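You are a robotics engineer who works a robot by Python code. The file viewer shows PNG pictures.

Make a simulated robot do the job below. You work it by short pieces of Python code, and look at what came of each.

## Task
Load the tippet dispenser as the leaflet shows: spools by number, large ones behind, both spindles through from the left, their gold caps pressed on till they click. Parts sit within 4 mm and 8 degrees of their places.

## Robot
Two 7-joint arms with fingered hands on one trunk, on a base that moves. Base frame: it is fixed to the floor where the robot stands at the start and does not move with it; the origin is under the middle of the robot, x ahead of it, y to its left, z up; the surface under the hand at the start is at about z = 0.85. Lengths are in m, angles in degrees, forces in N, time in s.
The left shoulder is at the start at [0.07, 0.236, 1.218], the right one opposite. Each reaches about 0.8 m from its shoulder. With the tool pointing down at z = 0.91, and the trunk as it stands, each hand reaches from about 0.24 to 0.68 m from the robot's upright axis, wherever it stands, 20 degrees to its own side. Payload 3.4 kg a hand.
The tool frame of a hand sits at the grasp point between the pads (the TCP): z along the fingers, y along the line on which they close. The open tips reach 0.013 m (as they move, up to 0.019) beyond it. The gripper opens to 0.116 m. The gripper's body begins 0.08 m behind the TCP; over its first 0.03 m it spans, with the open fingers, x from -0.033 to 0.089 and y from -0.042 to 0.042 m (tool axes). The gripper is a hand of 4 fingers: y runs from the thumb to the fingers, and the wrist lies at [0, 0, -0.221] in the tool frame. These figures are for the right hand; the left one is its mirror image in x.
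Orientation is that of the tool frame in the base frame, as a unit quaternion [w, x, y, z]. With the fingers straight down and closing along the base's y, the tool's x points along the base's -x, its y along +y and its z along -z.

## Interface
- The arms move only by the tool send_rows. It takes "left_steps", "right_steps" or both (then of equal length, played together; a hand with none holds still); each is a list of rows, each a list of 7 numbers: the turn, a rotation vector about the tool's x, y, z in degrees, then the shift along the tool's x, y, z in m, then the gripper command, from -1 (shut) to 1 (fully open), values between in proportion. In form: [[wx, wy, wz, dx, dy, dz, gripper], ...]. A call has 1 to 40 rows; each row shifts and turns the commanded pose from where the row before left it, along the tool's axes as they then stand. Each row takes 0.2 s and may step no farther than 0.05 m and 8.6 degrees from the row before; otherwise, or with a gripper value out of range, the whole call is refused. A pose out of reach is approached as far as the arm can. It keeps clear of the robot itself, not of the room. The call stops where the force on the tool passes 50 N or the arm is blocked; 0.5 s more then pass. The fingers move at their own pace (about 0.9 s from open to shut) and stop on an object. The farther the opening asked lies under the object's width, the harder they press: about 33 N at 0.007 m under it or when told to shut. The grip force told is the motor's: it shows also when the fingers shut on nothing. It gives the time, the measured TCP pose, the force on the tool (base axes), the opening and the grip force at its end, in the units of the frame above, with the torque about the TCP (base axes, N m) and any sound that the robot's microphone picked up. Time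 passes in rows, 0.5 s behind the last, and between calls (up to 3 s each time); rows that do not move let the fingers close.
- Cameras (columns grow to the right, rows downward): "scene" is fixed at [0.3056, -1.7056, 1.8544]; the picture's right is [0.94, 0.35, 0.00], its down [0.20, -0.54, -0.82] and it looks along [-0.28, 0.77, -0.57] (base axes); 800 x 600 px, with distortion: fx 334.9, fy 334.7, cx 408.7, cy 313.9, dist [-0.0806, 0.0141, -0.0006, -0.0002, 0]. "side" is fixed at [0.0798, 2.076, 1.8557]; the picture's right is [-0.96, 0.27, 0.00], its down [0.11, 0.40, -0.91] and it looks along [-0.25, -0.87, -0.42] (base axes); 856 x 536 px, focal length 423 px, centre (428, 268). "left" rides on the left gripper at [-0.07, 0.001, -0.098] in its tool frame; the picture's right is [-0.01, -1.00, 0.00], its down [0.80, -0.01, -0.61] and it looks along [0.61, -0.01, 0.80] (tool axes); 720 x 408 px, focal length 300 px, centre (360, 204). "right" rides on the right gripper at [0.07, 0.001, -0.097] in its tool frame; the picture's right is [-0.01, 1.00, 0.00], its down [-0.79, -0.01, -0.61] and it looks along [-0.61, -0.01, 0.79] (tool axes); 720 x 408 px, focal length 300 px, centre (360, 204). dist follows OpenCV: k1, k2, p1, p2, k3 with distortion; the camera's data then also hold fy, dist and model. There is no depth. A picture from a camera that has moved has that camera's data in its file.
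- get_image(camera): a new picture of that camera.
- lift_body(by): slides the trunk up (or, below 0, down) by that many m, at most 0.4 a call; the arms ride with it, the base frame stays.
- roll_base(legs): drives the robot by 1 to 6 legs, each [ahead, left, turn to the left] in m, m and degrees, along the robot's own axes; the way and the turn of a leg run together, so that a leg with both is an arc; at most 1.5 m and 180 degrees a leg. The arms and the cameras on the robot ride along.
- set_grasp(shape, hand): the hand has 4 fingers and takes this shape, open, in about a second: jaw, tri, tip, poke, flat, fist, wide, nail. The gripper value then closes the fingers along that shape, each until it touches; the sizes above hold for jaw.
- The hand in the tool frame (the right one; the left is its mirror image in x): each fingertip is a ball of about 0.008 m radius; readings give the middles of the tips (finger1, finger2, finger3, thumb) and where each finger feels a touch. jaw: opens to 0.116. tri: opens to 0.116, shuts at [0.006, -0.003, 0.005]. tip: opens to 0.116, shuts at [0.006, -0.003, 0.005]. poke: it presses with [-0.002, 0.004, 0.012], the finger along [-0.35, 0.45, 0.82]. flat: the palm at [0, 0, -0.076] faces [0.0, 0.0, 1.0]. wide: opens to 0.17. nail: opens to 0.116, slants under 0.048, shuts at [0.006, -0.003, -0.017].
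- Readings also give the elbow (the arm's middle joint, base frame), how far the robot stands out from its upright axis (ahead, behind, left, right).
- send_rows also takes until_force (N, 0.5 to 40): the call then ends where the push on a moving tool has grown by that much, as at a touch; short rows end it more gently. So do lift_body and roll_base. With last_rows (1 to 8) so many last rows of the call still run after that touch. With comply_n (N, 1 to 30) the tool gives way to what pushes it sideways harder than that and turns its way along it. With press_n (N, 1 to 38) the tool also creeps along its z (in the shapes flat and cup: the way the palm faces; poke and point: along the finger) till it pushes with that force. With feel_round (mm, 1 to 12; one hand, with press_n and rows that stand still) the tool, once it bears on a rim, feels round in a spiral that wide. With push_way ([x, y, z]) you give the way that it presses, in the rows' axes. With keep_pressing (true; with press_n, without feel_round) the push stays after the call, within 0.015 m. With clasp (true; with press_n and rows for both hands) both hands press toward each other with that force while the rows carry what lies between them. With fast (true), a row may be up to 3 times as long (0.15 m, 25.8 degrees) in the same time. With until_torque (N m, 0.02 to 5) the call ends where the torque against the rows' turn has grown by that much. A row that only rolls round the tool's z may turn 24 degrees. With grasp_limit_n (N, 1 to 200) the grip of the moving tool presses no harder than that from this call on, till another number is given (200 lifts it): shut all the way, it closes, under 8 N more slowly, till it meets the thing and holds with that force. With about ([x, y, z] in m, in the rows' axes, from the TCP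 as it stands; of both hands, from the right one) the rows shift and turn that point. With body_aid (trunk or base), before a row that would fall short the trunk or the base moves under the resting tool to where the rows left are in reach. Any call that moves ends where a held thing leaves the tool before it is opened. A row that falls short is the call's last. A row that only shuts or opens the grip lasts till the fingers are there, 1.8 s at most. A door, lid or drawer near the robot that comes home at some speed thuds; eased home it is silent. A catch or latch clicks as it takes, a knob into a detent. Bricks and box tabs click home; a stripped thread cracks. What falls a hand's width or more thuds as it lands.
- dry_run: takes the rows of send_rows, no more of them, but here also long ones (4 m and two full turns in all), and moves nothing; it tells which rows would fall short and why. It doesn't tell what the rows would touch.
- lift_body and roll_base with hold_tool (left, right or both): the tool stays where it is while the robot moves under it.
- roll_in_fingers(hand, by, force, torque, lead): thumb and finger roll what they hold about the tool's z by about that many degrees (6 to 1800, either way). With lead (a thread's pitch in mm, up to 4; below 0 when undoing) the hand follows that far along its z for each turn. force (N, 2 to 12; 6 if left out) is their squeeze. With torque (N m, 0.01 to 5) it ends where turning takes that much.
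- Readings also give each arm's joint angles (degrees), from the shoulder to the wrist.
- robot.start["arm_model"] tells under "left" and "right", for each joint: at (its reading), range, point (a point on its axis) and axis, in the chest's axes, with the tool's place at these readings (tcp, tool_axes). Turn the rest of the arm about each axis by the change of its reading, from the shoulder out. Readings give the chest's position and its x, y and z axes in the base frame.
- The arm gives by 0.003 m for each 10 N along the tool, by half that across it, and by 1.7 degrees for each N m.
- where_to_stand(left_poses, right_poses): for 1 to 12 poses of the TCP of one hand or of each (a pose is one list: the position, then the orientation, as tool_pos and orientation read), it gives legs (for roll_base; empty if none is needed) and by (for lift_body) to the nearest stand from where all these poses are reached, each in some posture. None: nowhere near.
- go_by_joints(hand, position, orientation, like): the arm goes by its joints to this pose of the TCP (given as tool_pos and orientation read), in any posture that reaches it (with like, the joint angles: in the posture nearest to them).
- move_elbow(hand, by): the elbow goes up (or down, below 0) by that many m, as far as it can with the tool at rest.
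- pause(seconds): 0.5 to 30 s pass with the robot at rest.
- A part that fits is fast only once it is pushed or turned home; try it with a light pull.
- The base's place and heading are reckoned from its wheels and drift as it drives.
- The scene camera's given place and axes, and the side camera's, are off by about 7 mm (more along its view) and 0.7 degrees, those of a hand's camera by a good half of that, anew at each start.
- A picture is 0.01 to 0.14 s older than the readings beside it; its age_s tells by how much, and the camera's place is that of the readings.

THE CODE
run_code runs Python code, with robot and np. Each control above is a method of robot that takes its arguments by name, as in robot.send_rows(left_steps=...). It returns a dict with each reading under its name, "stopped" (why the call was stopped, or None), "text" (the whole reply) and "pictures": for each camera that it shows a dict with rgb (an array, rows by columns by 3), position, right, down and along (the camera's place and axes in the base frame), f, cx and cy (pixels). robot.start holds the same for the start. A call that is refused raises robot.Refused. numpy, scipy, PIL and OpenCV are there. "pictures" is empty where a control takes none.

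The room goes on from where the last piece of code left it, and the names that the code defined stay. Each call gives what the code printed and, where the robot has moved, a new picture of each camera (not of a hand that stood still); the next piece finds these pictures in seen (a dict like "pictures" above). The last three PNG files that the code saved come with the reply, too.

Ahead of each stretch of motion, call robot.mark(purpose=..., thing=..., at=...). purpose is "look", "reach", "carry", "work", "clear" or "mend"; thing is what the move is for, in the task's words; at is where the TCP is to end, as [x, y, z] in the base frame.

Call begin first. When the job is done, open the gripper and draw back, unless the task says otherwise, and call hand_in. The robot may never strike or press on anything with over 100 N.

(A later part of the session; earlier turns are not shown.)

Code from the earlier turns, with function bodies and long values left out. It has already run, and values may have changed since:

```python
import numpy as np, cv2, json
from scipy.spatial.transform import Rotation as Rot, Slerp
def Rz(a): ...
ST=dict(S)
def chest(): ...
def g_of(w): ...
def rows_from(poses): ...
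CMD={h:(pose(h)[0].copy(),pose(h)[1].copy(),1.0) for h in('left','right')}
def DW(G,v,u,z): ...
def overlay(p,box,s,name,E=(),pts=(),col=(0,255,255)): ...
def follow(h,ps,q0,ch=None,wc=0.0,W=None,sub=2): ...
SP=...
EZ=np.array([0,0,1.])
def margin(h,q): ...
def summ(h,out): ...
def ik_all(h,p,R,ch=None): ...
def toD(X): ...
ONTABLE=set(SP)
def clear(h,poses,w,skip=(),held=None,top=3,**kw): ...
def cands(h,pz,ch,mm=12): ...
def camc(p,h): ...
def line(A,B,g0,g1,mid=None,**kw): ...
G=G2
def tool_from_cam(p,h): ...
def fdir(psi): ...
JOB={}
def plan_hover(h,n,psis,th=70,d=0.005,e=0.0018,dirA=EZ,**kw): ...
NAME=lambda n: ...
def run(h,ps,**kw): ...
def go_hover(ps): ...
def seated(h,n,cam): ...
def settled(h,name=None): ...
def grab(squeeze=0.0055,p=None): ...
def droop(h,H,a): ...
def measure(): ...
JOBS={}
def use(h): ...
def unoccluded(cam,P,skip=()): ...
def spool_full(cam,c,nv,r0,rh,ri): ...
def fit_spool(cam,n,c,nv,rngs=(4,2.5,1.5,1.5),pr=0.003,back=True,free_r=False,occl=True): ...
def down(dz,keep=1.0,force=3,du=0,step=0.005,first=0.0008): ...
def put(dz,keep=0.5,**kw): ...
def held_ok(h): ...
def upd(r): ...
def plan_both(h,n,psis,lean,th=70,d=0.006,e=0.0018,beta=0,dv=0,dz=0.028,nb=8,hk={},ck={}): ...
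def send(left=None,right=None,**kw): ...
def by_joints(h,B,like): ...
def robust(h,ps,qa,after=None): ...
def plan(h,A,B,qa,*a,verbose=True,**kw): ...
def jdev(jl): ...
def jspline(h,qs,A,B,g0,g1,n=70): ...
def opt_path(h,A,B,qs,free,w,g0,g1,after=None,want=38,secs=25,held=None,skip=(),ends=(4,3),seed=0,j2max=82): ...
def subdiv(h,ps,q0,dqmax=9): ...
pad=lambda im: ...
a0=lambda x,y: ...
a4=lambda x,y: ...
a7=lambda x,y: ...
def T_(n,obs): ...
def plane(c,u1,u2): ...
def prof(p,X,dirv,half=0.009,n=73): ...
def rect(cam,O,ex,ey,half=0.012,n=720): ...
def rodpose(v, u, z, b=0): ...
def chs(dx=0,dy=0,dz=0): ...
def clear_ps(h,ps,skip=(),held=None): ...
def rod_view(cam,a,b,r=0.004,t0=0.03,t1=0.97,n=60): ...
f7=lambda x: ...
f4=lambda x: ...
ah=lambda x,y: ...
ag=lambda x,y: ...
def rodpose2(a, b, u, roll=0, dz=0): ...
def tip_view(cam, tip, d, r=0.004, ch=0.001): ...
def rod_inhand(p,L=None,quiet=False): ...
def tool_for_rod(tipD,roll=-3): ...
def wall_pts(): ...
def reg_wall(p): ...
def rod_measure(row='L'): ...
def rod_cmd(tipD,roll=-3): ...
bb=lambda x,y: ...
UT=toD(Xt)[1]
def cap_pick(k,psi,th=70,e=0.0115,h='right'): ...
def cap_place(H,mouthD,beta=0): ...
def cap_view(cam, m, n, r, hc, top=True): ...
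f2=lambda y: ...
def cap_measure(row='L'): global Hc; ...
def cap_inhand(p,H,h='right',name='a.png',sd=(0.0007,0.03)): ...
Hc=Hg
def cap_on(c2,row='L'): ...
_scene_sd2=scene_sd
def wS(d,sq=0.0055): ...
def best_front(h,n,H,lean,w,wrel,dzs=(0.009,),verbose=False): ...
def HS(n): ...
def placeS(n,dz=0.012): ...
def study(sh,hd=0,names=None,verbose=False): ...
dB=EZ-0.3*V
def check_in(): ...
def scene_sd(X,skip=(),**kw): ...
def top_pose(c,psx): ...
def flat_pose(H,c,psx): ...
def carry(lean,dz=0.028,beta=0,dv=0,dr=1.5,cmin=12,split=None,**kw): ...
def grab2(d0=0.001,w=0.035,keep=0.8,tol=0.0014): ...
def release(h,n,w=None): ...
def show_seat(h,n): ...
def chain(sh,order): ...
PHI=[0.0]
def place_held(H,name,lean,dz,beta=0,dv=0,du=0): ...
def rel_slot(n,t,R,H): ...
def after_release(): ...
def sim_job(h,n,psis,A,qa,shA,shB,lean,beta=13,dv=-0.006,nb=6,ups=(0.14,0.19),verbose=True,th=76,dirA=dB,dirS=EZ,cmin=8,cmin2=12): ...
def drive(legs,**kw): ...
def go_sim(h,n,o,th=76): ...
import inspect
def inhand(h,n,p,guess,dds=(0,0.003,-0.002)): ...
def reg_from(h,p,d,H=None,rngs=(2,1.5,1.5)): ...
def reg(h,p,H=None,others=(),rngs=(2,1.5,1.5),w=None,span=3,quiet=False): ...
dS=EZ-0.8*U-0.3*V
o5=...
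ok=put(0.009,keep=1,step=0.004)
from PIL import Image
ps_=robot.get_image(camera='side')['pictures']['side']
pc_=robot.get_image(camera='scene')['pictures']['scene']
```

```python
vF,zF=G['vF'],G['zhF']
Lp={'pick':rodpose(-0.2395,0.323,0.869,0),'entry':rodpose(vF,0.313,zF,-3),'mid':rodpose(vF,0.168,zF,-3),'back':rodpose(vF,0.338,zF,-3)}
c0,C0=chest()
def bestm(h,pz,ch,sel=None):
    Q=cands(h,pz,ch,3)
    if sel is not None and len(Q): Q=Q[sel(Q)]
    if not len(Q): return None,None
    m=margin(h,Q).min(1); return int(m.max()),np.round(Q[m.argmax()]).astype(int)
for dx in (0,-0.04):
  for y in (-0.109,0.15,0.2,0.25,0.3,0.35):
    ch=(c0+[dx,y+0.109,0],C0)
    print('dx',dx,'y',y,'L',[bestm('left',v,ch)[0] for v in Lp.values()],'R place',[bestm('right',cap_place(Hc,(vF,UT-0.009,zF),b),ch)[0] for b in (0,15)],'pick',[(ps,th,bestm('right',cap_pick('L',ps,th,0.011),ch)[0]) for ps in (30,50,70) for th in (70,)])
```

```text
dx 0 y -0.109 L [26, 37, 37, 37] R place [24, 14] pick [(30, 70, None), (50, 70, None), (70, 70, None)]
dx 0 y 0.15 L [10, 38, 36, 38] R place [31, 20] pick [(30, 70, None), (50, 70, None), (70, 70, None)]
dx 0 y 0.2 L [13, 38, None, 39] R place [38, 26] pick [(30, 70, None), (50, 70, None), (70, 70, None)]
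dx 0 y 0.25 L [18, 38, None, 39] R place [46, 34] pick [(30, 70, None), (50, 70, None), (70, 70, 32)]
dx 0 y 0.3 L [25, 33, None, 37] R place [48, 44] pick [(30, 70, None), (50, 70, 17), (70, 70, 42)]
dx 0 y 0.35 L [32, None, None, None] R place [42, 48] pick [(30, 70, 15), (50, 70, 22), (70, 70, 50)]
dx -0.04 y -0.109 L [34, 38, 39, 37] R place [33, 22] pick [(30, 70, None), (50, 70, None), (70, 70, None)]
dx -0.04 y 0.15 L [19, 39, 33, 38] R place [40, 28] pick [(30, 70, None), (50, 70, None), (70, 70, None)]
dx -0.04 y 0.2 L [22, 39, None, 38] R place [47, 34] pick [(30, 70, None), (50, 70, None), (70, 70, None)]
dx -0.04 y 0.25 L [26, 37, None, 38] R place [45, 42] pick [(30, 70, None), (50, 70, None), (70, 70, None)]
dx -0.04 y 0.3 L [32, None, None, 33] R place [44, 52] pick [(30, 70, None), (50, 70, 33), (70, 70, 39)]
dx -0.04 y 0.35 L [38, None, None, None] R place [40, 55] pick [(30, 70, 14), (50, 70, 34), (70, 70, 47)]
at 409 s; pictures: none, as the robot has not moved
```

```python
print([j['range'] for j in robot.start['arm_model']['left']['joints']] if 'joints' in robot.start['arm_model']['left'] else robot.start['arm_model']['left'])
def raw(h,pz,ch,k=1):
    Q,el=ik_all(h,*pz,ch)
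    if not len(Q): return None
    ok=el[:,2]>0.98; Q,el=Q[ok],el[ok]
    if not len(Q): return None
    m=margin(h,Q); i=m.min(1).argmax(); return int(m[i].min()),int(m[i].argmin())+1,np.round(Q[i]).astype(int).tolist(),np.round((el[i]-ch[0])@ch[1],2).tolist()
for dx,y,hd in ((0,0.2,0),(0,0.25,0),(-0.02,0.27,0),(0,0.3,0),(0,0.2,10),(0,0.15,20),(0,0.1,30),(0,0.3,-10),(0,0.35,-20)):
    ch=(c0+[dx,y+0.109,0],Rz(hd)@C0); print('dx',dx,'y',y,'hd',hd)
    for k in ('pick','mid'): print('   L',k,raw('left',Lp[k],ch))
    for psi in (50,70,85): print('   R pick',psi,raw('right',cap_pick('L',psi,70,0.011),ch))
    print('   R place',raw('right',cap_place(Hc,(vF,UT-0.009,zF),0),ch))
```

```text
{'at': [112.35, 16.82, -89.05, 93.34, -68.14, 95.84, -12.19], 'range': [[-66.0, 170.0], [-23.0, 147.0], [-147.0, 147.0], [2.0, 144.0], [-164.0, 164.0], [-115.0, 115.0], [-172.0, 172.0]], 'point': [[0.0677, 0.1708, 0.0], [0.0677, 0.2377, -0.0001], [0.1402, 0.2615, 0.0299], [0.3171, 0.2896, 0.1035], [0.3631, 0.2019, 0.1244], [0.4063, 0.0012, 0.1462], [0.4064, 0.001, 0.0912]], 'axis': [[0.0, -1.0, 0.0014], [-0.382, 0.0013, 0.9241], [-0.8846, -0.2899, -0.3653], [0.3864, -0.0172, -0.9222], [-0.209, 0.9722, -0.1057], [0.9776, 0.2104, 0.0021], [-0.0028, 0.0034, 1.0]], 'slides': [False, False, False, False, False, False, False], 'tcp': [0.4069, 0.0005, -0.0752], 'tool_axes': [[-1.0, 0.0008, -0.0028], [0.0008, 1.0, -0.0034], [0.0028, -0.0034, -1.0]]}
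dx 0 y 0.2 hd 0
   L pick (13, 4, [35, 46, -61, 130, 53, -101, -119], [0.2, 0.42, -0.16])
   L mid (28, 2, [78, 5, -92, 76, 82, -86, -118], [0.34, 0.23, -0.06])
   R pick 50 (17, 2, [36, -5, -81, 73, -22, -29, 153], [0.23, -0.18, -0.21])
   R pick 70 (22, 2, [51, -1, -91, 68, 21, -7, 123], [0.28, -0.2, -0.17])
   R pick 85 (19, 2, [53, -4, -89, 55, 135, -20, 5], [0.29, -0.19, -0.16])
   R place (38, 4, [-9, 88, -10, 106, -79, 65, 21], [0.09, -0.51, -0.02])
dx 0 y 0.25 hd 0
   L pick (18, 4, [53, 39, -80, 125, 58, -95, -107], [0.25, 0.39, -0.14])
   L mid (17, 2, [75, -6, -88, 64, 78, -88, -120], [0.33, 0.18, -0.07])
   R pick 50 (27, 2, [31, 5, -76, 84, -18, -29, 144], [0.22, -0.23, -0.23])
   R pick 70 (32, 2, [50, 10, -90, 79, 26, -7, 117], [0.28, -0.25, -0.18])
   R pick 85 (30, 2, [53, 7, -88, 67, 131, -20, 8], [0.29, -0.24, -0.17])
   R place (46, 4, [-19, 100, -9, 98, -63, 58, 7], [0.11, -0.5, 0.03])
dx -0.02 y 0.27 hd 0
   L pick (24, 4, [63, 34, -88, 119, 64, -90, -105], [0.28, 0.37, -0.11])
   L mid (9, 2, [76, -14, -89, 49, 79, -87, -126], [0.32, 0.14, -0.06])
   R pick 50 (30, 7, [33, 8, -75, 85, -14, -26, 142], [0.22, -0.24, -0.23])
   R pick 70 (35, 2, [51, 12, -89, 78, 54, -5, 90], [0.28, -0.26, -0.17])
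   R pick 85 (31, 2, [52, 8, -84, 65, 131, -25, 6], [0.29, -0.25, -0.17])
   R place (45, 6, [55, 87, -72, 89, -73, 69, 7], [0.11, -0.51, -0.02])
dx 0 y 0.3 hd 0
   L pick (25, 4, [65, 28, -92, 119, 64, -89, -98], [0.3, 0.34, -0.11])
   L mid (3, 2, [76, -19, -90, 46, 80, -86, -124], [0.31, 0.12, -0.06])
   R pick 50 (34, 7, [28, 14, -73, 94, -14, -27, 138], [0.2, -0.27, -0.24])
   R pick 70 (42, 2, [51, 20, -91, 87, 25, -6, 118], [0.27, -0.3, -0.17])
   R pick 85 (39, 2, [48, 16, -81, 76, 123, -24, 12], [0.27, -0.28, -0.18])
   R place (48, 6, [-17, 93, -5, 88, -67, 67, 0], [0.1, -0.51, 0.0])
dx 0 y 0.2 hd 10
   L pick (23, 4, [63, 37, -88, 121, 64, -89, -116], [0.28, 0.38, -0.11])
   L mid (11, 2, [76, -11, -90, 60, 79, -87, -128], [0.32, 0.16, -0.06])
   R pick 50 (26, 7, [27, 4, -69, 83, -24, -33, 146], [0.2, -0.23, -0.24])
   R pick 70 (35, 2, [45, 12, -83, 80, 6, -13, 133], [0.26, -0.27, -0.19])
   R pick 85 (34, 2, [53, 12, -88, 71, 129, -12, 15], [0.29, -0.26, -0.16])
   R place (32, 4, [15, 113, -54, 111, -54, 44, 7], [0.06, -0.5, 0.09])
dx 0 y 0.15 hd 20
   L pick (29, 4, [72, 33, -95, 114, 70, -83, -127], [0.3, 0.36, -0.08])
   L mid (5, 2, [76, -18, -91, 53, 79, -87, -138], [0.31, 0.13, -0.06])
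   R pick 50 (21, 3, [76, -1, -125, 82, -11, -55, -149], [0.33, -0.21, -0.08])
   R pick 70 (36, 2, [38, 14, -72, 81, 2, -18, 131], [0.24, -0.27, -0.21])
   R pick 85 (39, 2, [54, 17, -89, 73, 116, -4, 32], [0.29, -0.28, -0.16])
   R place (21, 4, [96, 0, 115, 122, -83, -84, 88], [0.34, -0.26, 0.02])
dx 0 y 0.1 hd 30
   L pick (39, 4, [82, 26, -104, 105, -102, 75, 42], [0.32, 0.33, -0.04])
   L mid None
   R pick 50 (21, 7, [75, 3, -123, 80, -8, -58, -150], [0.33, -0.22, -0.08])
   R pick 70 (37, 7, [33, 15, -64, 81, -5, -21, 134], [0.23, -0.28, -0.22])
   R pick 85 (43, 7, [53, 21, -85, 75, 21, -3, 128], [0.28, -0.31, -0.16])
   R place (13, 4, [80, -1, 110, 131, -70, -100, 87], [0.34, -0.26, -0.06])
dx 0 y 0.3 hd -10
   L pick (16, 4, [47, 39, -76, 128, 55, -98, -98], [0.24, 0.39, -0.15])
   L mid (22, 2, [77, -1, -90, 66, 81, -86, -113], [0.33, 0.21, -0.06])
   R pick 50 (27, 2, [36, 5, -83, 84, -10, -23, 140], [0.23, -0.23, -0.22])
   R pick 70 (29, 2, [49, 6, -89, 76, 92, -10, 47], [0.28, -0.24, -0.18])
   R pick 85 (24, 2, [54, 2, -90, 61, 138, -29, 0], [0.29, -0.21, -0.16])
   R place (43, 6, [81, 72, -98, 79, -71, 71, 2], [0.18, -0.49, -0.02])
dx 0 y 0.35 hd -20
   L pick (14, 4, [47, 41, -76, 129, 55, -98, -88], [0.24, 0.39, -0.15])
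   L mid (27, 2, [79, 5, -92, 67, 83, -84, -107], [0.34, 0.23, -0.05])
   R pick 50 (26, 2, [42, 4, -89, 83, 2, -17, 133], [0.25, -0.22, -0.2])
   R pick 70 (25, 2, [51, 2, -91, 70, 123, -17, 16], [0.28, -0.22, -0.17])
   R pick 85 (17, 2, [55, -6, -91, 52, 142, -40, -6], [0.29, -0.18, -0.15])
   R place (39, 6, [86, 48, -107, 52, -61, 75, -12], [0.27, -0.42, -0.02])
at 409 s; pictures: none, as the robot has not moved
```

```python
for dx,y,hd in ((0,0.215,0),(0.02,0.215,0),(0.04,0.215,0),(0.02,0.235,0)):
    ch=(c0+[dx,y+0.109,0],Rz(hd)@C0); print('dx',dx,'y',y,'hd',hd)
    for k in ('entry','mid'): print('   L',k,raw('left',Lp[k],ch))
    print('   L home',raw('left',rodpose(vF,0.160,zF,-3),ch))
    for psi in (60,70,80): print('   R pick',psi,raw('right',cap_pick('L',psi,70,0.011),ch),clear('right',[cap_pick('L',psi,70,0.011)],0.04,('capL','rodB'),top=3))
    print('   R place',raw('right',cap_place(Hc,(vF,UT-0.009,zF),0),ch))
def pl(pz):
    q=Rot.from_matrix(pz[1]).as_quat(); return [*map(float,pz[0]),float(q[3]),*map(float,q[:3])]
r=robot.where_to_stand(left_poses=[pl(Lp['entry']),pl(Lp['mid'])],right_poses=[pl(cap_pick('L',70,70,0.011)),pl(cap_place(Hc,(vF,UT-0.009,zF),0))]); print(r['text'] if isinstance(r,dict) else r)
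```

```text
dx 0 y 0.215 hd 0
   L entry (39, 3, [91, 26, -107, 89, 93, -75, -127], [0.33, 0.33, -0.01])
   L mid (25, 2, [77, 2, -91, 73, 81, -86, -119], [0.34, 0.22, -0.06])
   L home (23, 2, [77, 0, -90, 71, 80, -87, -119], [0.33, 0.21, -0.06])
   R pick 60 (24, 2, [41, 1, -83, 76, -6, -19, 141], [0.25, -0.21, -0.2]) [(0.3, 'rack'), (8.5, 'table'), (117.2, 'endF')]
   R pick 70 (25, 2, [49, 3, -88, 72, 30, -8, 111], [0.27, -0.22, -0.18]) [(6.1, 'rack'), (8.5, 'table'), (94.2, 'endF')]
   R pick 80 (24, 2, [53, 1, -90, 64, 126, -12, 17], [0.29, -0.21, -0.16]) [(5.6, 'rack'), (8.5, 'table'), (82.7, 'endF')]
   R place (40, 4, [-21, 86, 4, 104, -80, 68, 18], [0.09, -0.51, -0.03])
dx 0.02 y 0.215 hd 0
   L entry (38, 3, [91, 28, -108, 95, 92, -74, -123], [0.32, 0.34, -0.0])
   L mid (26, 2, [77, 4, -92, 78, 80, -86, -114], [0.34, 0.23, -0.06])
   L home (25, 2, [77, 2, -91, 77, 80, -87, -114], [0.33, 0.22, -0.06])
   R pick 60 (25, 2, [40, 3, -85, 80, -10, -22, 144], [0.25, -0.22, -0.21]) [(0.3, 'rack'), (8.5, 'table'), (117.2, 'endF')]
   R pick 70 (27, 2, [48, 4, -90, 76, 14, -10, 127], [0.27, -0.23, -0.18]) [(6.1, 'rack'), (8.5, 'table'), (94.2, 'endF')]
   R pick 80 (26, 2, [52, 3, -91, 70, 112, -9, 30], [0.28, -0.22, -0.17]) [(5.6, 'rack'), (8.5, 'table'), (82.7, 'endF')]
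   R place (36, 4, [-15, 108, -19, 108, -58, 48, 10], [0.11, -0.5, 0.07])
dx 0.04 y 0.215 hd 0
   L entry (38, 6, [88, 30, -105, 100, 89, -77, -120], [0.32, 0.35, -0.01])
   L mid (28, 2, [77, 5, -92, 84, 80, -86, -111], [0.34, 0.23, -0.06])
   L home (26, 2, [76, 4, -92, 82, 80, -87, -110], [0.33, 0.23, -0.06])
   R pick 60 (26, 2, [36, 3, -83, 83, -11, -24, 140], [0.23, -0.22, -0.22]) [(0.3, 'rack'), (8.5, 'table'), (117.2, 'endF')]
   R pick 70 (28, 2, [47, 5, -91, 80, 4, -13, 136], [0.27, -0.23, -0.19]) [(6.1, 'rack'), (8.5, 'table'), (94.2, 'endF')]
   R pick 80 (27, 2, [49, 5, -89, 75, 87, -9, 52], [0.28, -0.23, -0.18]) [(5.6, 'rack'), (8.5, 'table'), (82.7, 'endF')]
   R place (32, 4, [-9, 112, -28, 112, -55, 44, 7], [0.11, -0.49, 0.09])
dx 0.02 y 0.235 hd 0
   L entry (39, 6, [90, 24, -106, 92, 92, -75, -122], [0.33, 0.32, -0.01])
   L mid (22, 2, [76, -1, -90, 74, 79, -87, -115], [0.33, 0.21, -0.07])
   L home (20, 2, [76, -2, -90, 72, 79, -88, -115], [0.33, 0.2, -0.07])
   R pick 60 (29, 2, [38, 6, -82, 84, -6, -21, 138], [0.24, -0.24, -0.21]) [(0.3, 'rack'), (8.5, 'table'), (117.2, 'endF')]
   R pick 70 (31, 2, [48, 8, -90, 80, 12, -10, 130], [0.27, -0.25, -0.18]) [(6.1, 'rack'), (8.5, 'table'), (94.2, 'endF')]
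   R pick 80 (30, 2, [50, 7, -89, 74, 106, -11, 34], [0.28, -0.24, -0.17]) [(5.6, 'rack'), (8.5, 'table'), (82.7, 'endF')]
   R place (39, 4, [-10, 106, -22, 104, -59, 51, 7], [0.1, -0.5, 0.06])
legs: [[0.15, 0.3, 0.0]]
by: 0.0
at 409 s; pictures: scene, side
```

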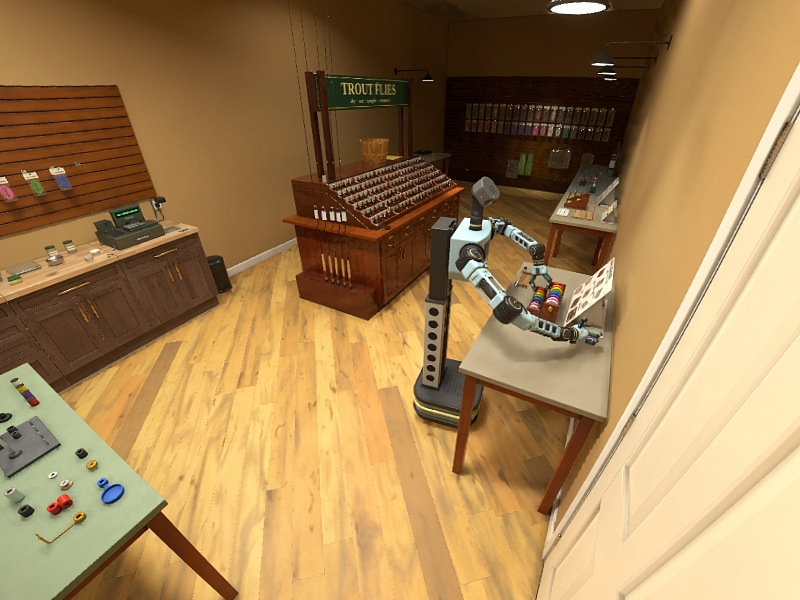

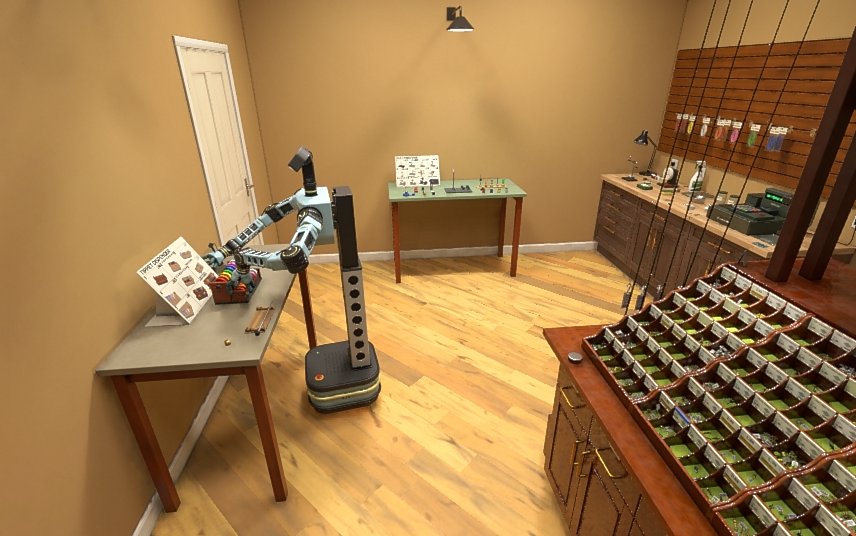

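```python
def okat(h,pz,dx,dy):
    r=robot.where_to_stand(**{h+'_poses':[pl((pz[0]-[dx,dy,0],pz[1]))]}); return 'ok' if (r.get('legs')==[] and not r.get('by')) else (r.get('legs'),r.get('by'))
for dx,dy in ((0,0.3),(0.02,0.325),(0.05,0.325),(0.05,0.35),(0.1,0.3)):
    print(dx,dy,'L mid',okat('left',rodpose(vF,0.162,zF,-3),dx,dy),'L entry',okat('left',Lp['entry'],dx,dy),'R pick',[okat('right',cap_pick('L',p_,70,0.011),dx,dy) for p_ in (65,75)],'R place',okat('right',cap_place(Hc,(vF,UT-0.009,zF),0),dx,dy))
```

```text
0 0.3 L mid ([[0.0, -0.075, 0.0]], 0.0) L entry ok R pick [([], -0.1), ([[0.075, 0.075, 0.0]], 0.0)] R place ok
0.02 0.325 L mid ([[0.0, -0.075, 0.0]], 0.0) L entry ok R pick [([], -0.1), ([], -0.1)] R place ok
0.05 0.325 L mid ok L entry ok R pick ['ok', ([], -0.1)] R place ok
0.05 0.35 L mid ([[0.075, 0.0, 0.0]], 0.0) L entry ok R pick ['ok', 'ok'] R place ok
0.1 0.3 L mid ok L entry ok R pick [([], -0.1), 'ok'] R place ok
at 409 s; pictures: scene, side
```

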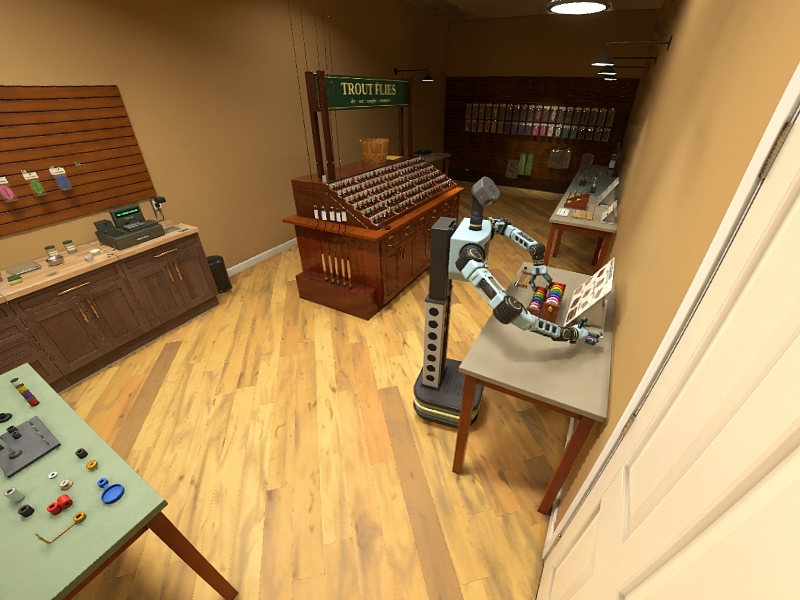

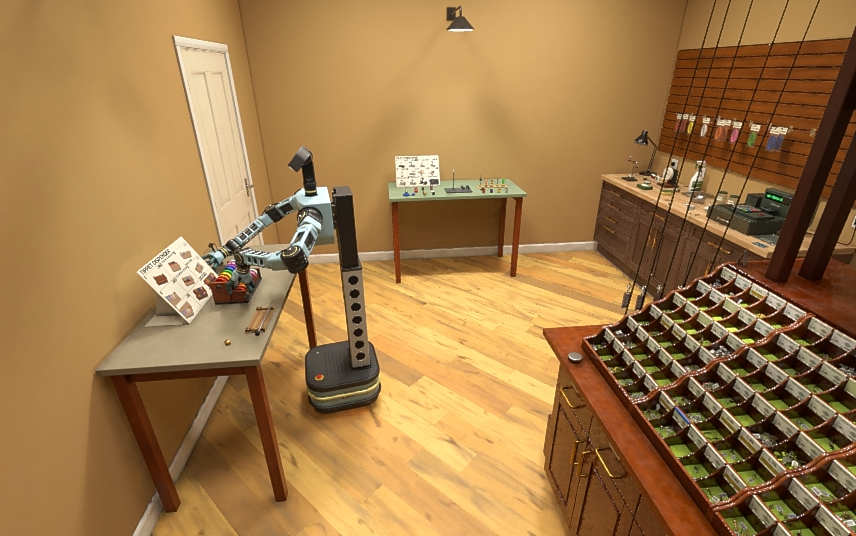

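```python
for dx,dy in ((0.06,0.325),(0.07,0.33),(0.08,0.33)):
    print(dx,dy,'L mid',okat('left',rodpose(vF,0.162,zF,-3),dx,dy),'R pick',[okat('right',cap_pick('L',p_,70,0.011),dx,dy) for p_ in (65,70,75)],'R place',okat('right',cap_place(Hc,(vF,UT-0.009,zF),0),dx,dy),raw('right',cap_place(Hc,(vF,UT-0.009,zF),0),(c0+[dx,dy,0],C0)))
B=rodpose(-0.2395,0.323,0.869+0.03,0); B2=rodpose(-0.2395,0.323,0.869,0)
rr=plan('left',CMD['left'],B,ST['left_joint angles'],CMD['left'][2],g_of(0.034),0.057,after=B2,dirA=dB,dirB=EZ,ups=((0.11,0.07),(0.14,0.09)),cmin=3)
ps=rr[0]['ps']; print(len(ps),clear_ps('left',ps[1:]),[clear('left',[p_],(p_[2]+1)*0.058,top=1)[0] for p_ in ps[:8]]); print(robot.dry_run(left_steps=rows_from(ps))['text'])
```

```text
0.06 0.325 L mid ok R pick ['ok', 'ok', ([], -0.1)] R place ok (28, 4, [-5, 116, -35, 115, -52, 40, 4], [0.1, -0.49, 0.1])
0.07 0.33 L mid ok R pick ['ok', 'ok', 'ok'] R place ok (28, 4, [-6, 119, -37, 116, -47, 38, -1], [0.1, -0.48, 0.11])
0.08 0.33 L mid ok R pick ['ok', 'ok', 'ok'] R place ok (26, 4, [-3, 119, -41, 118, -47, 37, -2], [0.1, -0.48, 0.12])
   n 11 m 14 j4 rob (np.float64(0.0), 14, 7, 1) (4.0, 'endR') (63.5, 'endF') up (0.11, 0.07) [ 37 104 -63 120 -92  63  10]
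   n 11 m 13 j4 rob (np.float64(0.0), 13, 7, 1) (4.0, 'endR') (62.8, 'endF') up (0.11, 0.07) [ 37 104 -63 120 -92  63  10]
12 (8.0, 'endF', 0) [(4.0, 'endR'), (8.0, 'endF'), (17.2, 'endF'), (41.1, 'endR'), (62.4, 'endF'), (84.8, 'endF'), (81.4, 'rodB'), (68.1, 'rodB')]
every row is in reach
left fingertips at the last pose, as now bent (base frame): [[0.326, 0.364, 0.898], [0.321, 0.327, 0.898], [0.391, 0.315, 0.898], [0.398, 0.352, 0.899]]
at 409 s; pictures: scene, side
```

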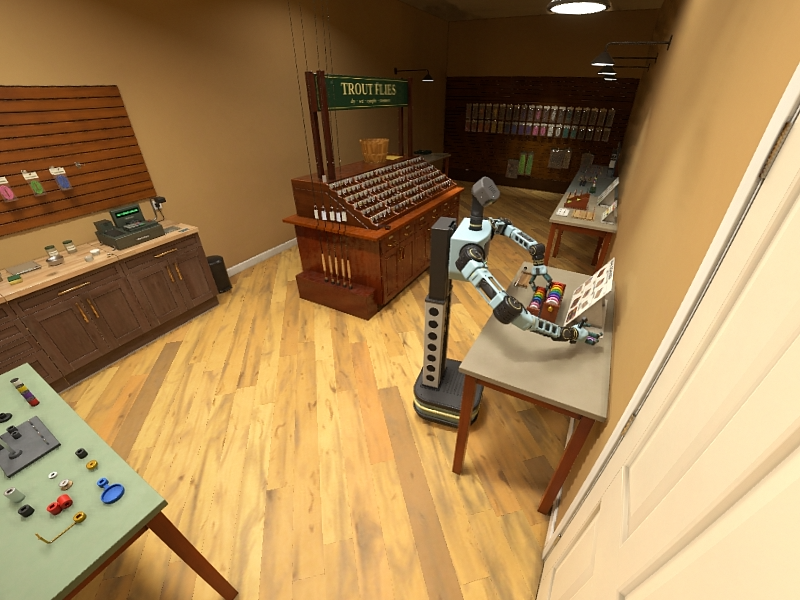

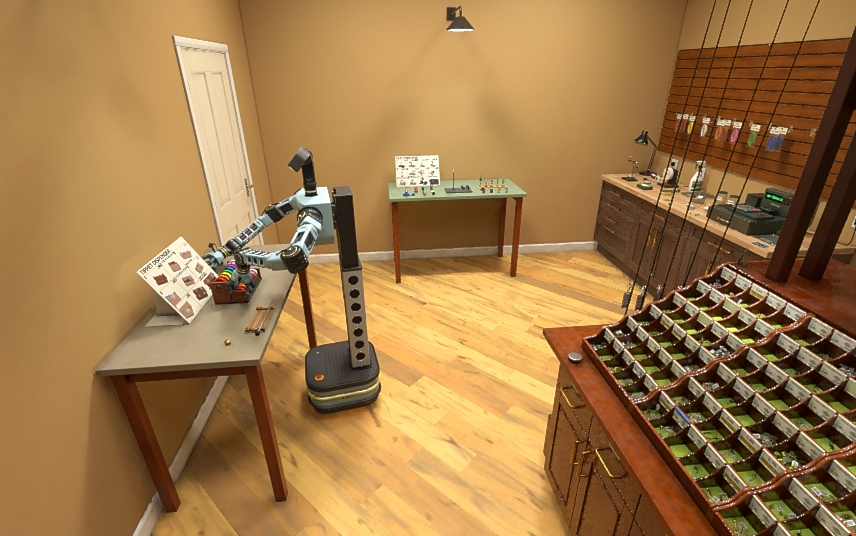

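```python
SH=np.array([0.07,0.33,0]); chN=(c0+SH,C0)
lift=rodpose(-0.215,0.31,0.96,0); q=rr[0]['qend']
p1=line(B2,lift,0,0,mid=B2[0]+[0,0,0.06]); o=follow('left',p1,q,(c0,C0),wc=0.05); print(summ('left',o),np.round(o[-1][0]))
A=(lift[0]+SH,lift[1]); p2=line(A,Lp['entry'],0,0); o2=follow('left',p2,o[-1][0],chN,wc=0.05); print(len(p2),summ('left',o2),np.round(o2[-1][0]),clear_ps('left',[(a,b,g_of(0.008)) for a,b,_ in p2]))
p3=line(Lp['entry'],rodpose(vF,0.162,zF,-3),0,0); o3=follow('left',p3,o2[-1][0],chN,wc=0.05); print(summ('left',o3),np.round(o3[-1][0]))
print('rack/lift',toD(A[0]))
```

```text
{'err': np.float64(1.029226867320152e-12), 'm': np.float64(22.646180499510137), 'j': 4, 'dq': np.float64(4.414673136956139), 'elb': np.float64(1.249784402870193)} [ 41. 103. -53. 121. -87.  75.  11.]
13 {'err': np.float64(4.613788347295757e-12), 'm': np.float64(12.6128048483003), 'j': 6, 'dq': np.float64(9.698867086340456), 'elb': np.float64(1.0877016779081352)} [  57.   30.  -70.  107. -114.  101.   60.] (41.3, 'table', 12)
{'err': np.float64(1.283721903578409e-12), 'm': np.float64(15.033236682376199), 'j': 6, 'dq': np.float64(6.701375434272835), 'elb': np.float64(1.094536116885915)} [  65.    4.  -81.   88. -112.   97.   72.]
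rack/lift [-0.2014  0.6471  0.965 ]
at 409 s; pictures: none, as the robot has not moved
```

```python
robot.mark(purpose='reach',thing='front spindle',at=B2[0].tolist())
r=run('left',ps); p=settled('left','rodhov'); cam=camc(p,'left')
a0=DW(G,-0.2385,0.153,0.869); b0=DW(G,-0.2405,0.43,0.869)
overlay(cam,(260,0,460,408),2.5,'a.png',[],rod_view(cam,a0,b0)[1])
```

```text
left t 412.2 stopped None pos [0.3578 0.3402 0.9027] err mm [ 0.1  1.3 -1.3] deg [-0.2 -0.1 -0.3] F [0.3, 0.0, 0.8] open 0.0338 grip 0.1 q [38.9, 104.9, -64.6, 120.0, -92.0, 62.5, 8.6]
at 412 s; pictures: scene, left, side, a.png
```

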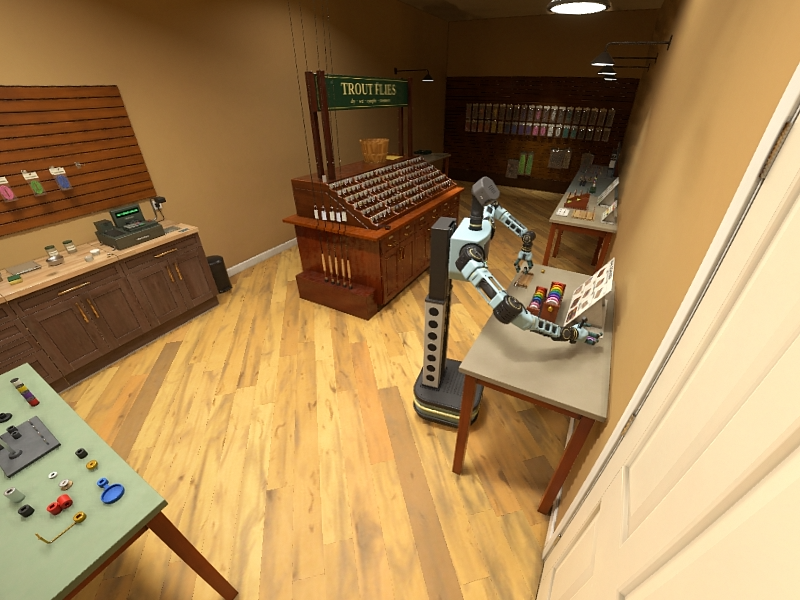

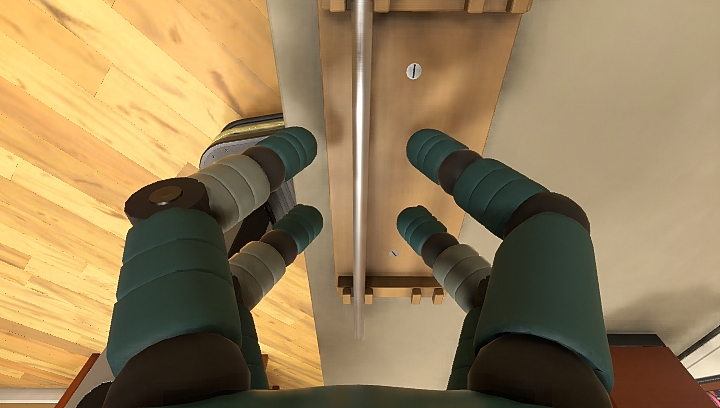

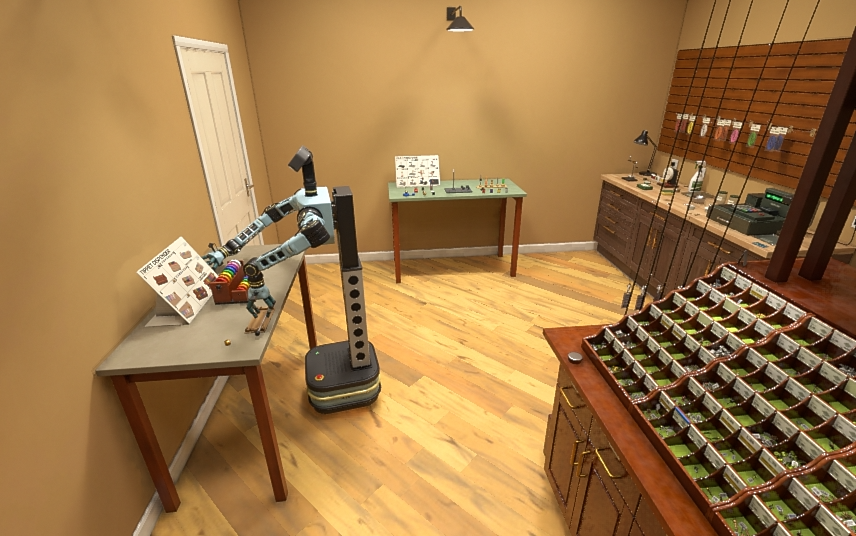

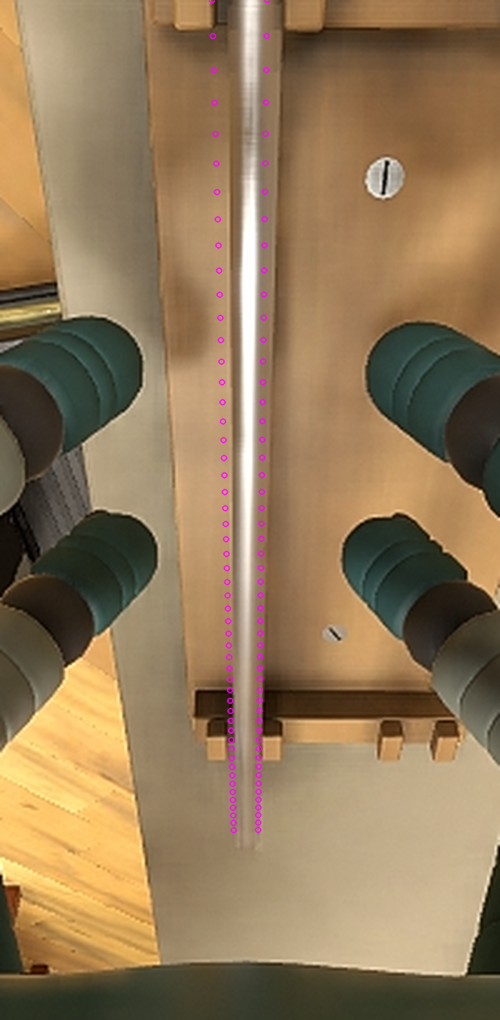

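```python
use('right'); print({k:v for k,v in JOB.items() if k in('h','n','psi','th','e')})
grab2(d0=0.0026,w=0.0362); print(held_ok('right'))
```

```text
{'h': 'right', 'n': 'S3', 'psi': 80, 'th': 76, 'e': 0.002}
numpy/_core/fromnumeric.py:3860: RuntimeWarning: Mean of empty slice.
  return _methods._mean(a, axis=axis, dtype=dtype,
numpy/_core/_methods.py:144: RuntimeWarning: invalid value encountered in scalar divide
  ret = ret.dtype.type(ret / rcount)
locate S3 [ 0.2808 -0.5375  0.8642  0.0115] was [ 0.2808 -0.5375] nan 0
hover true-aim mm [ 1.  -0.4 -0.9]
Traceback (most recent call last):
  File "code203", line 2, in <module>
    grab2(d0=0.0026,w=0.0362); print(held_ok('right'))
    ~~~~~^^^^^^^^^^^^^^^^^^^^
  File "code148", line 5, in grab2
    ps=line(CMD[h],pk,g,g,mid=pk[0]+[0,0,0.014]); robot.mark(purpose='reach',thing=NAME(n),at=pk[0].tolist()); r=run(h,ps)
                                                                                                                 ~~~^^^^^^
  File "code39", line 18, in run
    if 'every row is in reach' not in t: raise RuntimeError(t)
                                         ^^^^^^^^^^^^^^^^^^^^^
RuntimeError: right hand would fall short: row 15, 16 (row 15: joint 1, 5 at its end (1 is at the shoulder); short by 0.005 m and 1.0 degrees; another posture of the arm reaches the last pose; with body_aid the robot looks for a place from which the rows are in reach)
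right fingertips at the last pose, as now bent (base frame): [[0.32, -0.537, 0.898], [0.318, -0.546, 0.861], [0.247, -0.534, 0.862], [0.247, -0.524, 0.898]]
at 412 s; pictures: scene, side
```

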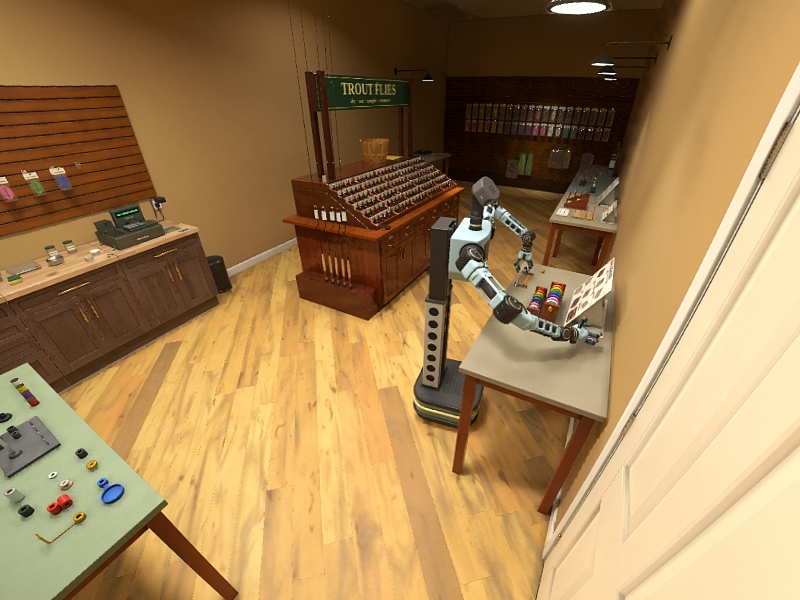

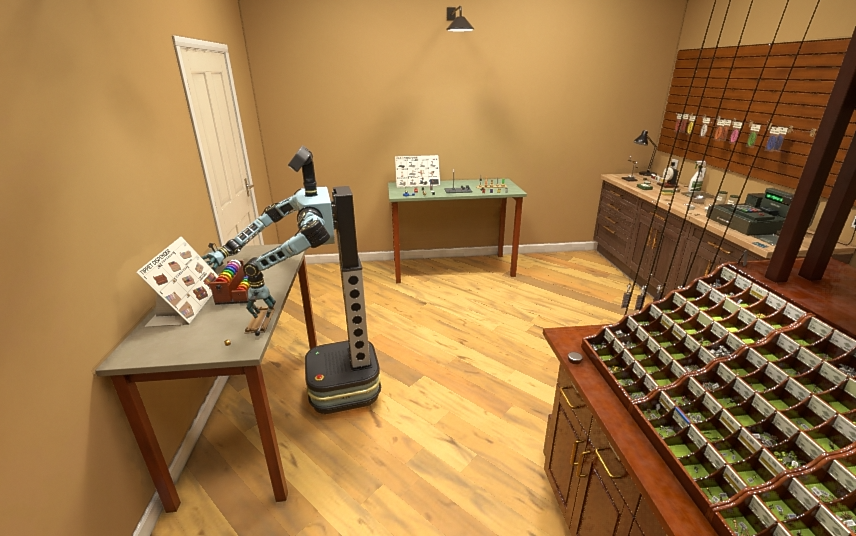

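```python
JOB.clear(); JOB.update(h='right',n='S5',psi=40,th=76,d=0.002,e=0.002,pk=o5[0][5]); JOBS.clear()
assert np.linalg.norm(JOB['pk'][0]-CMD['right'][0])<0.04 and 'S5' in ONTABLE
print(SP['S5'],ONTABLE)
grab2(d0=0.0026,w=0.0362); print(held_ok('right'))
```

```text
(np.float64(0.7237163026664973), np.float64(-0.2368171244741697)) {'S5'}
locate S5 [ 0.723  -0.2368  0.8618  0.0117] was [ 0.7237 -0.2368] 0.09 120
hover true-aim mm [ 1.  -0.4 -0.9]
right t 413.2 stopped None pos [ 0.7223 -0.2383  0.8779] err mm [ 1.8 -0.4 -0.4] deg [0.2 0.3 0.1] F [-0.8, -1.1, 0.1] open 0.0573 grip 0.1 q [57.8, 33.6, -91.1, 57.1, -142.6, -20.0, -55.7]
in hand: th 76.7 side -0.1 d 0.9 e 1.5 y 0.2 fit 0.14/220
nudge [-1.2 -1.   0. ]
right t 414.5 stopped None pos [ 0.7212 -0.238   0.8781] err mm [ 1.8  0.8 -0.2] deg [0.  0.4 0.1] F [0.0, -0.6, -0.1] open 0.0336 grip 0.0 q [57.6, 34.0, -90.7, 57.8, -142.4, -19.6, -56.1]
   > right_touch: [-, [-0.0197, 0.0217, 0.0053], [-0.0188, -0.0214, 0.0046], -]
[[0.0195, 0.0194, 0.0046], [-0.0194, 0.0286, 0.0057], [-0.0187, -0.0286, 0.005], [0.0189, -0.0242, 0.0052]]
in hand: th 76.6 side -0.0 d 2.6 e 1.7 y 0.6 fit 0.12/222
True
at 415 s; pictures: scene, right, side, a.png
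```

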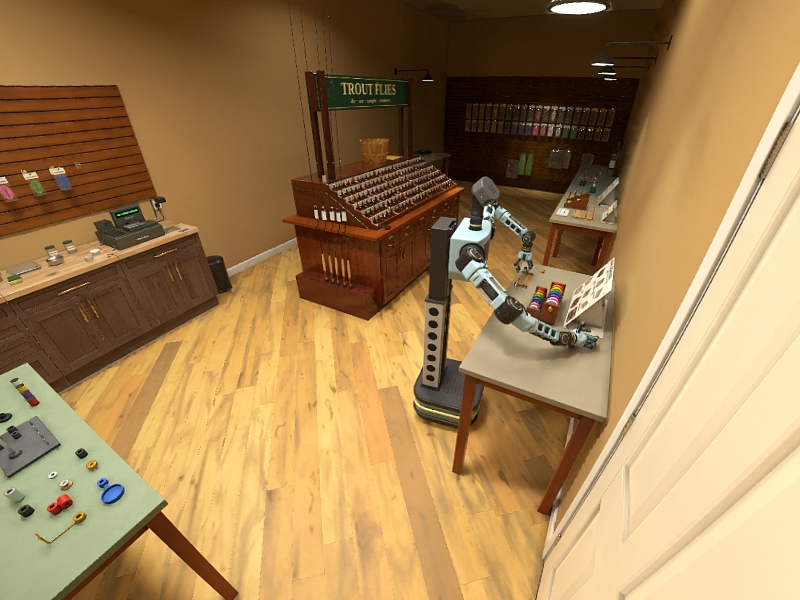

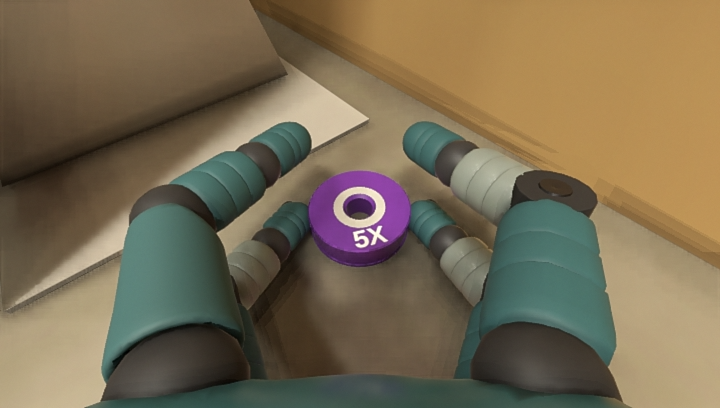

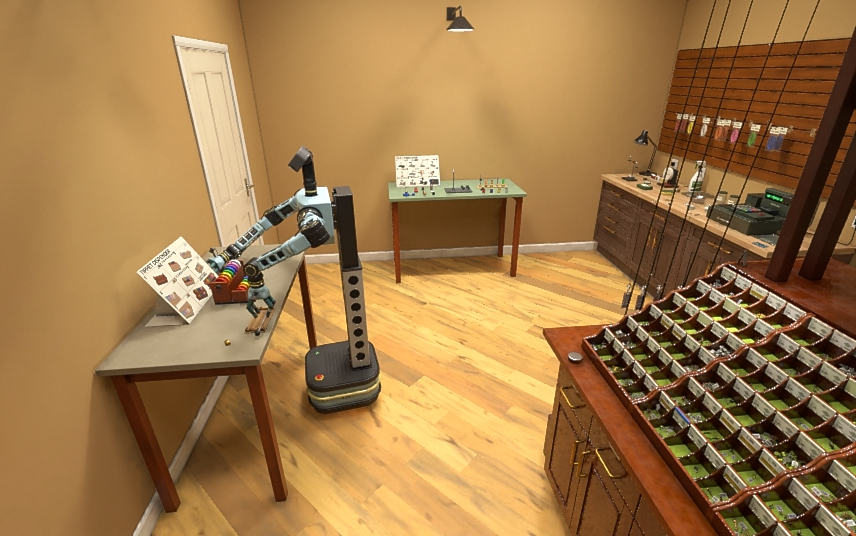

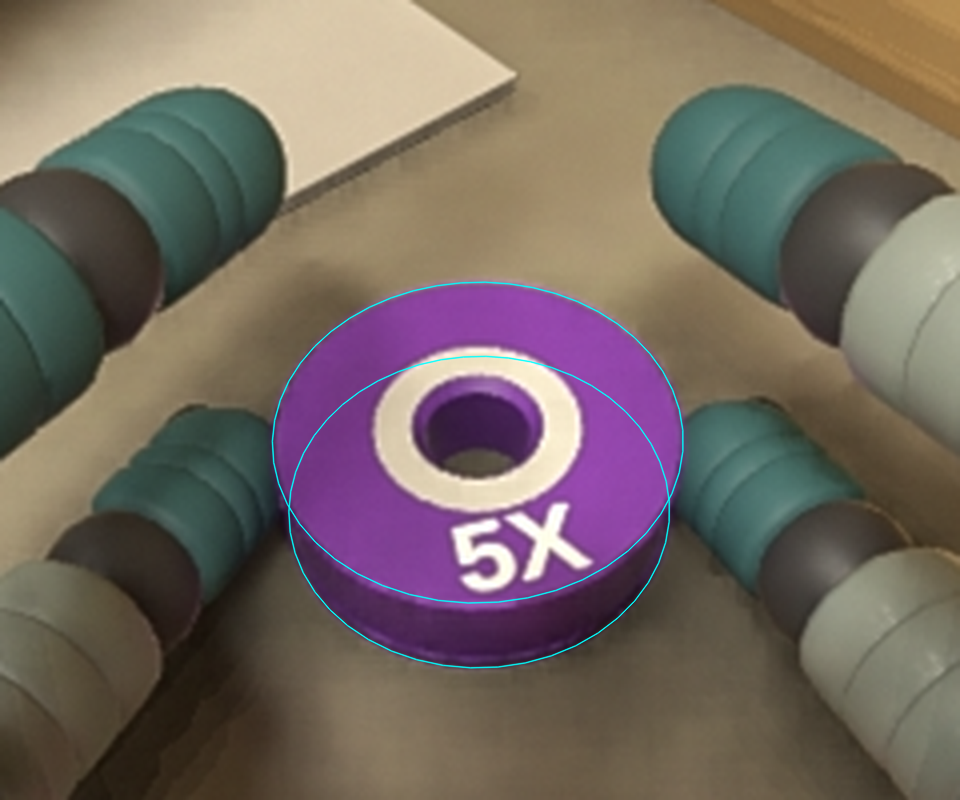

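```python
H=JOB['H']
for phi in (8,10,12):
    PHI[0]=phi
    for beta,dv in ((12,-0.004),(13,-0.0035),(15,-0.0035),(15,-0.0045),(17,-0.005)):
        out=[]
        for dz in (0.026,0.012,0.010):
            B=place_held(H,'S5',-1,dz,beta,dv); out.append(clear('right',[B],0.036,('S5',),top=2))
        print(phi,beta,dv,out,clear('right',[B],0.057,('S5',),top=2))
```

```text
8 12 -0.004 [[(3.4, 'pS6'), (10.8, 'pL6')], [(-2.5, 'pS6'), (5.7, 'pL6')], [(-3.2, 'pS6'), (5.1, 'pL6')]] [(1.1, 'rear'), (3.9, 'pL6')]
8 13 -0.0035 [[(2.6, 'pS6'), (10.9, 'rear')], [(-3.3, 'pS6'), (6.3, 'pL6')], [(-3.6, 'pS6'), (5.6, 'pL6')]] [(1.1, 'rear'), (4.3, 'pL6')]
8 15 -0.0035 [[(1.8, 'pS6'), (10.7, 'pS7')], [(-3.9, 'pS6'), (6.8, 'front')], [(-4.2, 'pS6'), (4.8, 'front')]] [(2.2, 'rear'), (5.8, 'pS6')]
8 15 -0.0045 [[(2.6, 'pS6'), (11.2, 'pS7')], [(-2.9, 'pS6'), (7.0, 'front')], [(-3.2, 'pS6'), (5.0, 'front')]] [(3.2, 'rear'), (6.8, 'pL6')]
8 17 -0.005 [[(2.2, 'pS6'), (10.9, 'pS7')], [(-2.9, 'pS6'), (6.2, 'front')], [(-3.2, 'pS6'), (4.2, 'front')]] [(4.9, 'rear'), (6.8, 'pS6')]
10 12 -0.004 [[(4.2, 'pS6'), (11.2, 'pL6')], [(-2.2, 'pS6'), (6.1, 'pL6')], [(-2.7, 'pS6'), (5.3, 'pL6')]] [(1.3, 'rear'), (4.1, 'pL6')]
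10 13 -0.0035 [[(3.4, 'pS6'), (11.4, 'rear')], [(-3.0, 'pS6'), (6.6, 'pL6')], [(-3.4, 'pS6'), (5.9, 'pL6')]] [(1.4, 'rear'), (4.4, 'pL6')]
10 15 -0.0035 [[(2.6, 'pS6'), (11.6, 'pS7')], [(-3.6, 'pS6'), (8.1, 'rear')], [(-4.0, 'pS6'), (6.2, 'front')]] [(2.6, 'rear'), (5.9, 'pS6')]
10 15 -0.0045 [[(3.4, 'pS6'), (12.0, 'pS7')], [(-2.6, 'pS6'), (8.3, 'front')], [(-3.0, 'pS6'), (6.4, 'front')]] [(3.6, 'rear'), (6.9, 'pS6')]
10 17 -0.005 [[(3.0, 'pS6'), (11.7, 'pS7')], [(-2.7, 'pS6'), (7.6, 'front')], [(-3.1, 'pS6'), (5.6, 'front')]] [(4.9, 'rear'), (6.8, 'pS6')]
12 12 -0.004 [[(5.1, 'pS6'), (11.6, 'pL6')], [(-1.8, 'pS6'), (6.6, 'pL6')], [(-2.3, 'pS6'), (5.8, 'pL6')]] [(1.6, 'rear'), (4.3, 'pL6')]
12 13 -0.0035 [[(4.3, 'pS6'), (11.9, 'rear')], [(-2.6, 'pS6'), (7.1, 'pL6')], [(-3.1, 'pS6'), (6.4, 'pL6')]] [(1.8, 'rear'), (4.6, 'pL6')]
12 15 -0.0035 [[(3.5, 'pS6'), (12.5, 'pS7')], [(-3.2, 'pS6'), (8.5, 'rear')], [(-3.7, 'pS6'), (7.6, 'front')]] [(2.6, 'rear'), (5.9, 'pS6')]
12 15 -0.0045 [[(4.2, 'pS6'), (13.0, 'pS7')], [(-2.3, 'pS6'), (9.4, 'rear')], [(-2.7, 'pS6'), (7.8, 'front')]] [(3.6, 'rear'), (6.9, 'pS6')]
12 17 -0.005 [[(3.8, 'pS6'), (12.6, 'pS7')], [(-2.4, 'pS6'), (9.0, 'front')], [(-2.8, 'pS6'), (7.0, 'front')]] [(5.0, 'rear'), (6.8, 'pS6')]
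at 415 s; pictures: none, as the robot has not moved
```

```python
PHI[0]=9
for beta,dv in ((12,-0.0055),(13,-0.006),(13,-0.007),(14,-0.0065)):
    B=place_held(H,'S5',-1,0.011,beta,dv); print(beta,dv,clear('right',[B],0.036,('S5',),top=2),clear('right',[B],0.057,('S5',),top=2))
o=carry(-1,dz=0.026,beta=13,dv=-0.0075,dr=0.5,cmin=2,dirB=dB,dirA=dS,ups=(0.14,0.19),nb=6)
print(o, ST['right_joint angles'])
```

```text
12 -0.0055 [(-3.5, 'pS6'), (6.9, 'pL6')] [(2.8, 'rear'), (5.6, 'pL6')]
13 -0.006 [(-3.6, 'pS6'), (7.9, 'front')] [(3.9, 'rear'), (6.2, 'pS6')]
13 -0.007 [(-4.4, 'pS6'), (8.2, 'front')] [(4.8, 'rear'), (5.3, 'pS6')]
14 -0.0065 [(-3.7, 'pS6'), (7.6, 'front')] [(4.9, 'rear'), (6.0, 'pS6')]
Traceback (most recent call last):
  File "code144", line 4, in carry
    rr=plan(h,CMD[h],B,q,g,g,max(JOB['w'],0.04),skip=(n,),held=H,after=B2,cmin=cmin,**kw)
  File "code65", line 11, in plan
    rr=_plan(h,A,B,qa,*a,verbose=False,**kw); out=[]
  File "code21", line 26, in plan
    Q,el=ik_all(h,B[0],B[1],ch); s=1 if h=='left' else -1
         ~~~~~~^^^^^^^^^^^^^^^^
  File "code15", line 10, in ik_all
    p=TT.T@(Cc.T@(p-c)-SH[h]); R=TT.T@Cc.T@R; w=p-LT*R[:,2]; d=np.linalg.norm(w)
                       ~~^^^
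IndexError: only integers, slices (`:`), ellipsis (`...`), numpy.newaxis (`None`) and integer or boolean arrays are valid indices
at 415 s; pictures: none, as the robot has not moved
```

```python
import linecache,dis,types
SHIFT=np.array([0.07,0.33,0])
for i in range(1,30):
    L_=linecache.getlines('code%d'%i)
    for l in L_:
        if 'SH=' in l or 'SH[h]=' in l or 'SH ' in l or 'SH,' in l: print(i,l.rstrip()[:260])
mine={'c0','C0','H','H0','B','B2','A','a0','b0','vF','zF','pl','raw','lift','p1','p2','p3','o','o2','o3','q','dS','ps_','pc_','res','Lp','ch','chN','P','Tn','side','x','t','R','c','N','e','h','p','cam','d','w','phi','beta','dv','best','out','psi','k','hd','dx','dy','y','r','rr','ps','ok','f','nv','rh','SH','c2','t2','R2','Pv','dv_','L_','l','i','dz','c2_','okat','bestm'}
def gl(co):
    s={x.argval for x in dis.get_instructions(co) if x.opname=='LOAD_GLOBAL'}
    for c_ in co.co_consts:
        if isinstance(c_,types.CodeType): s|=gl(c_)
    return s
for nm,fn in list(globals().items()):
    if isinstance(fn,types.FunctionType) and fn.__code__.co_filename.startswith('code'):
        z=gl(fn.__code__)&mine
        if z: print(nm,z)
```

```text
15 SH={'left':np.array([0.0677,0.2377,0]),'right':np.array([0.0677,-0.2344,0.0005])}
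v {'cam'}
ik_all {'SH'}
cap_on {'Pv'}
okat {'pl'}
at 415 s; pictures: none, as the robot has not moved
```

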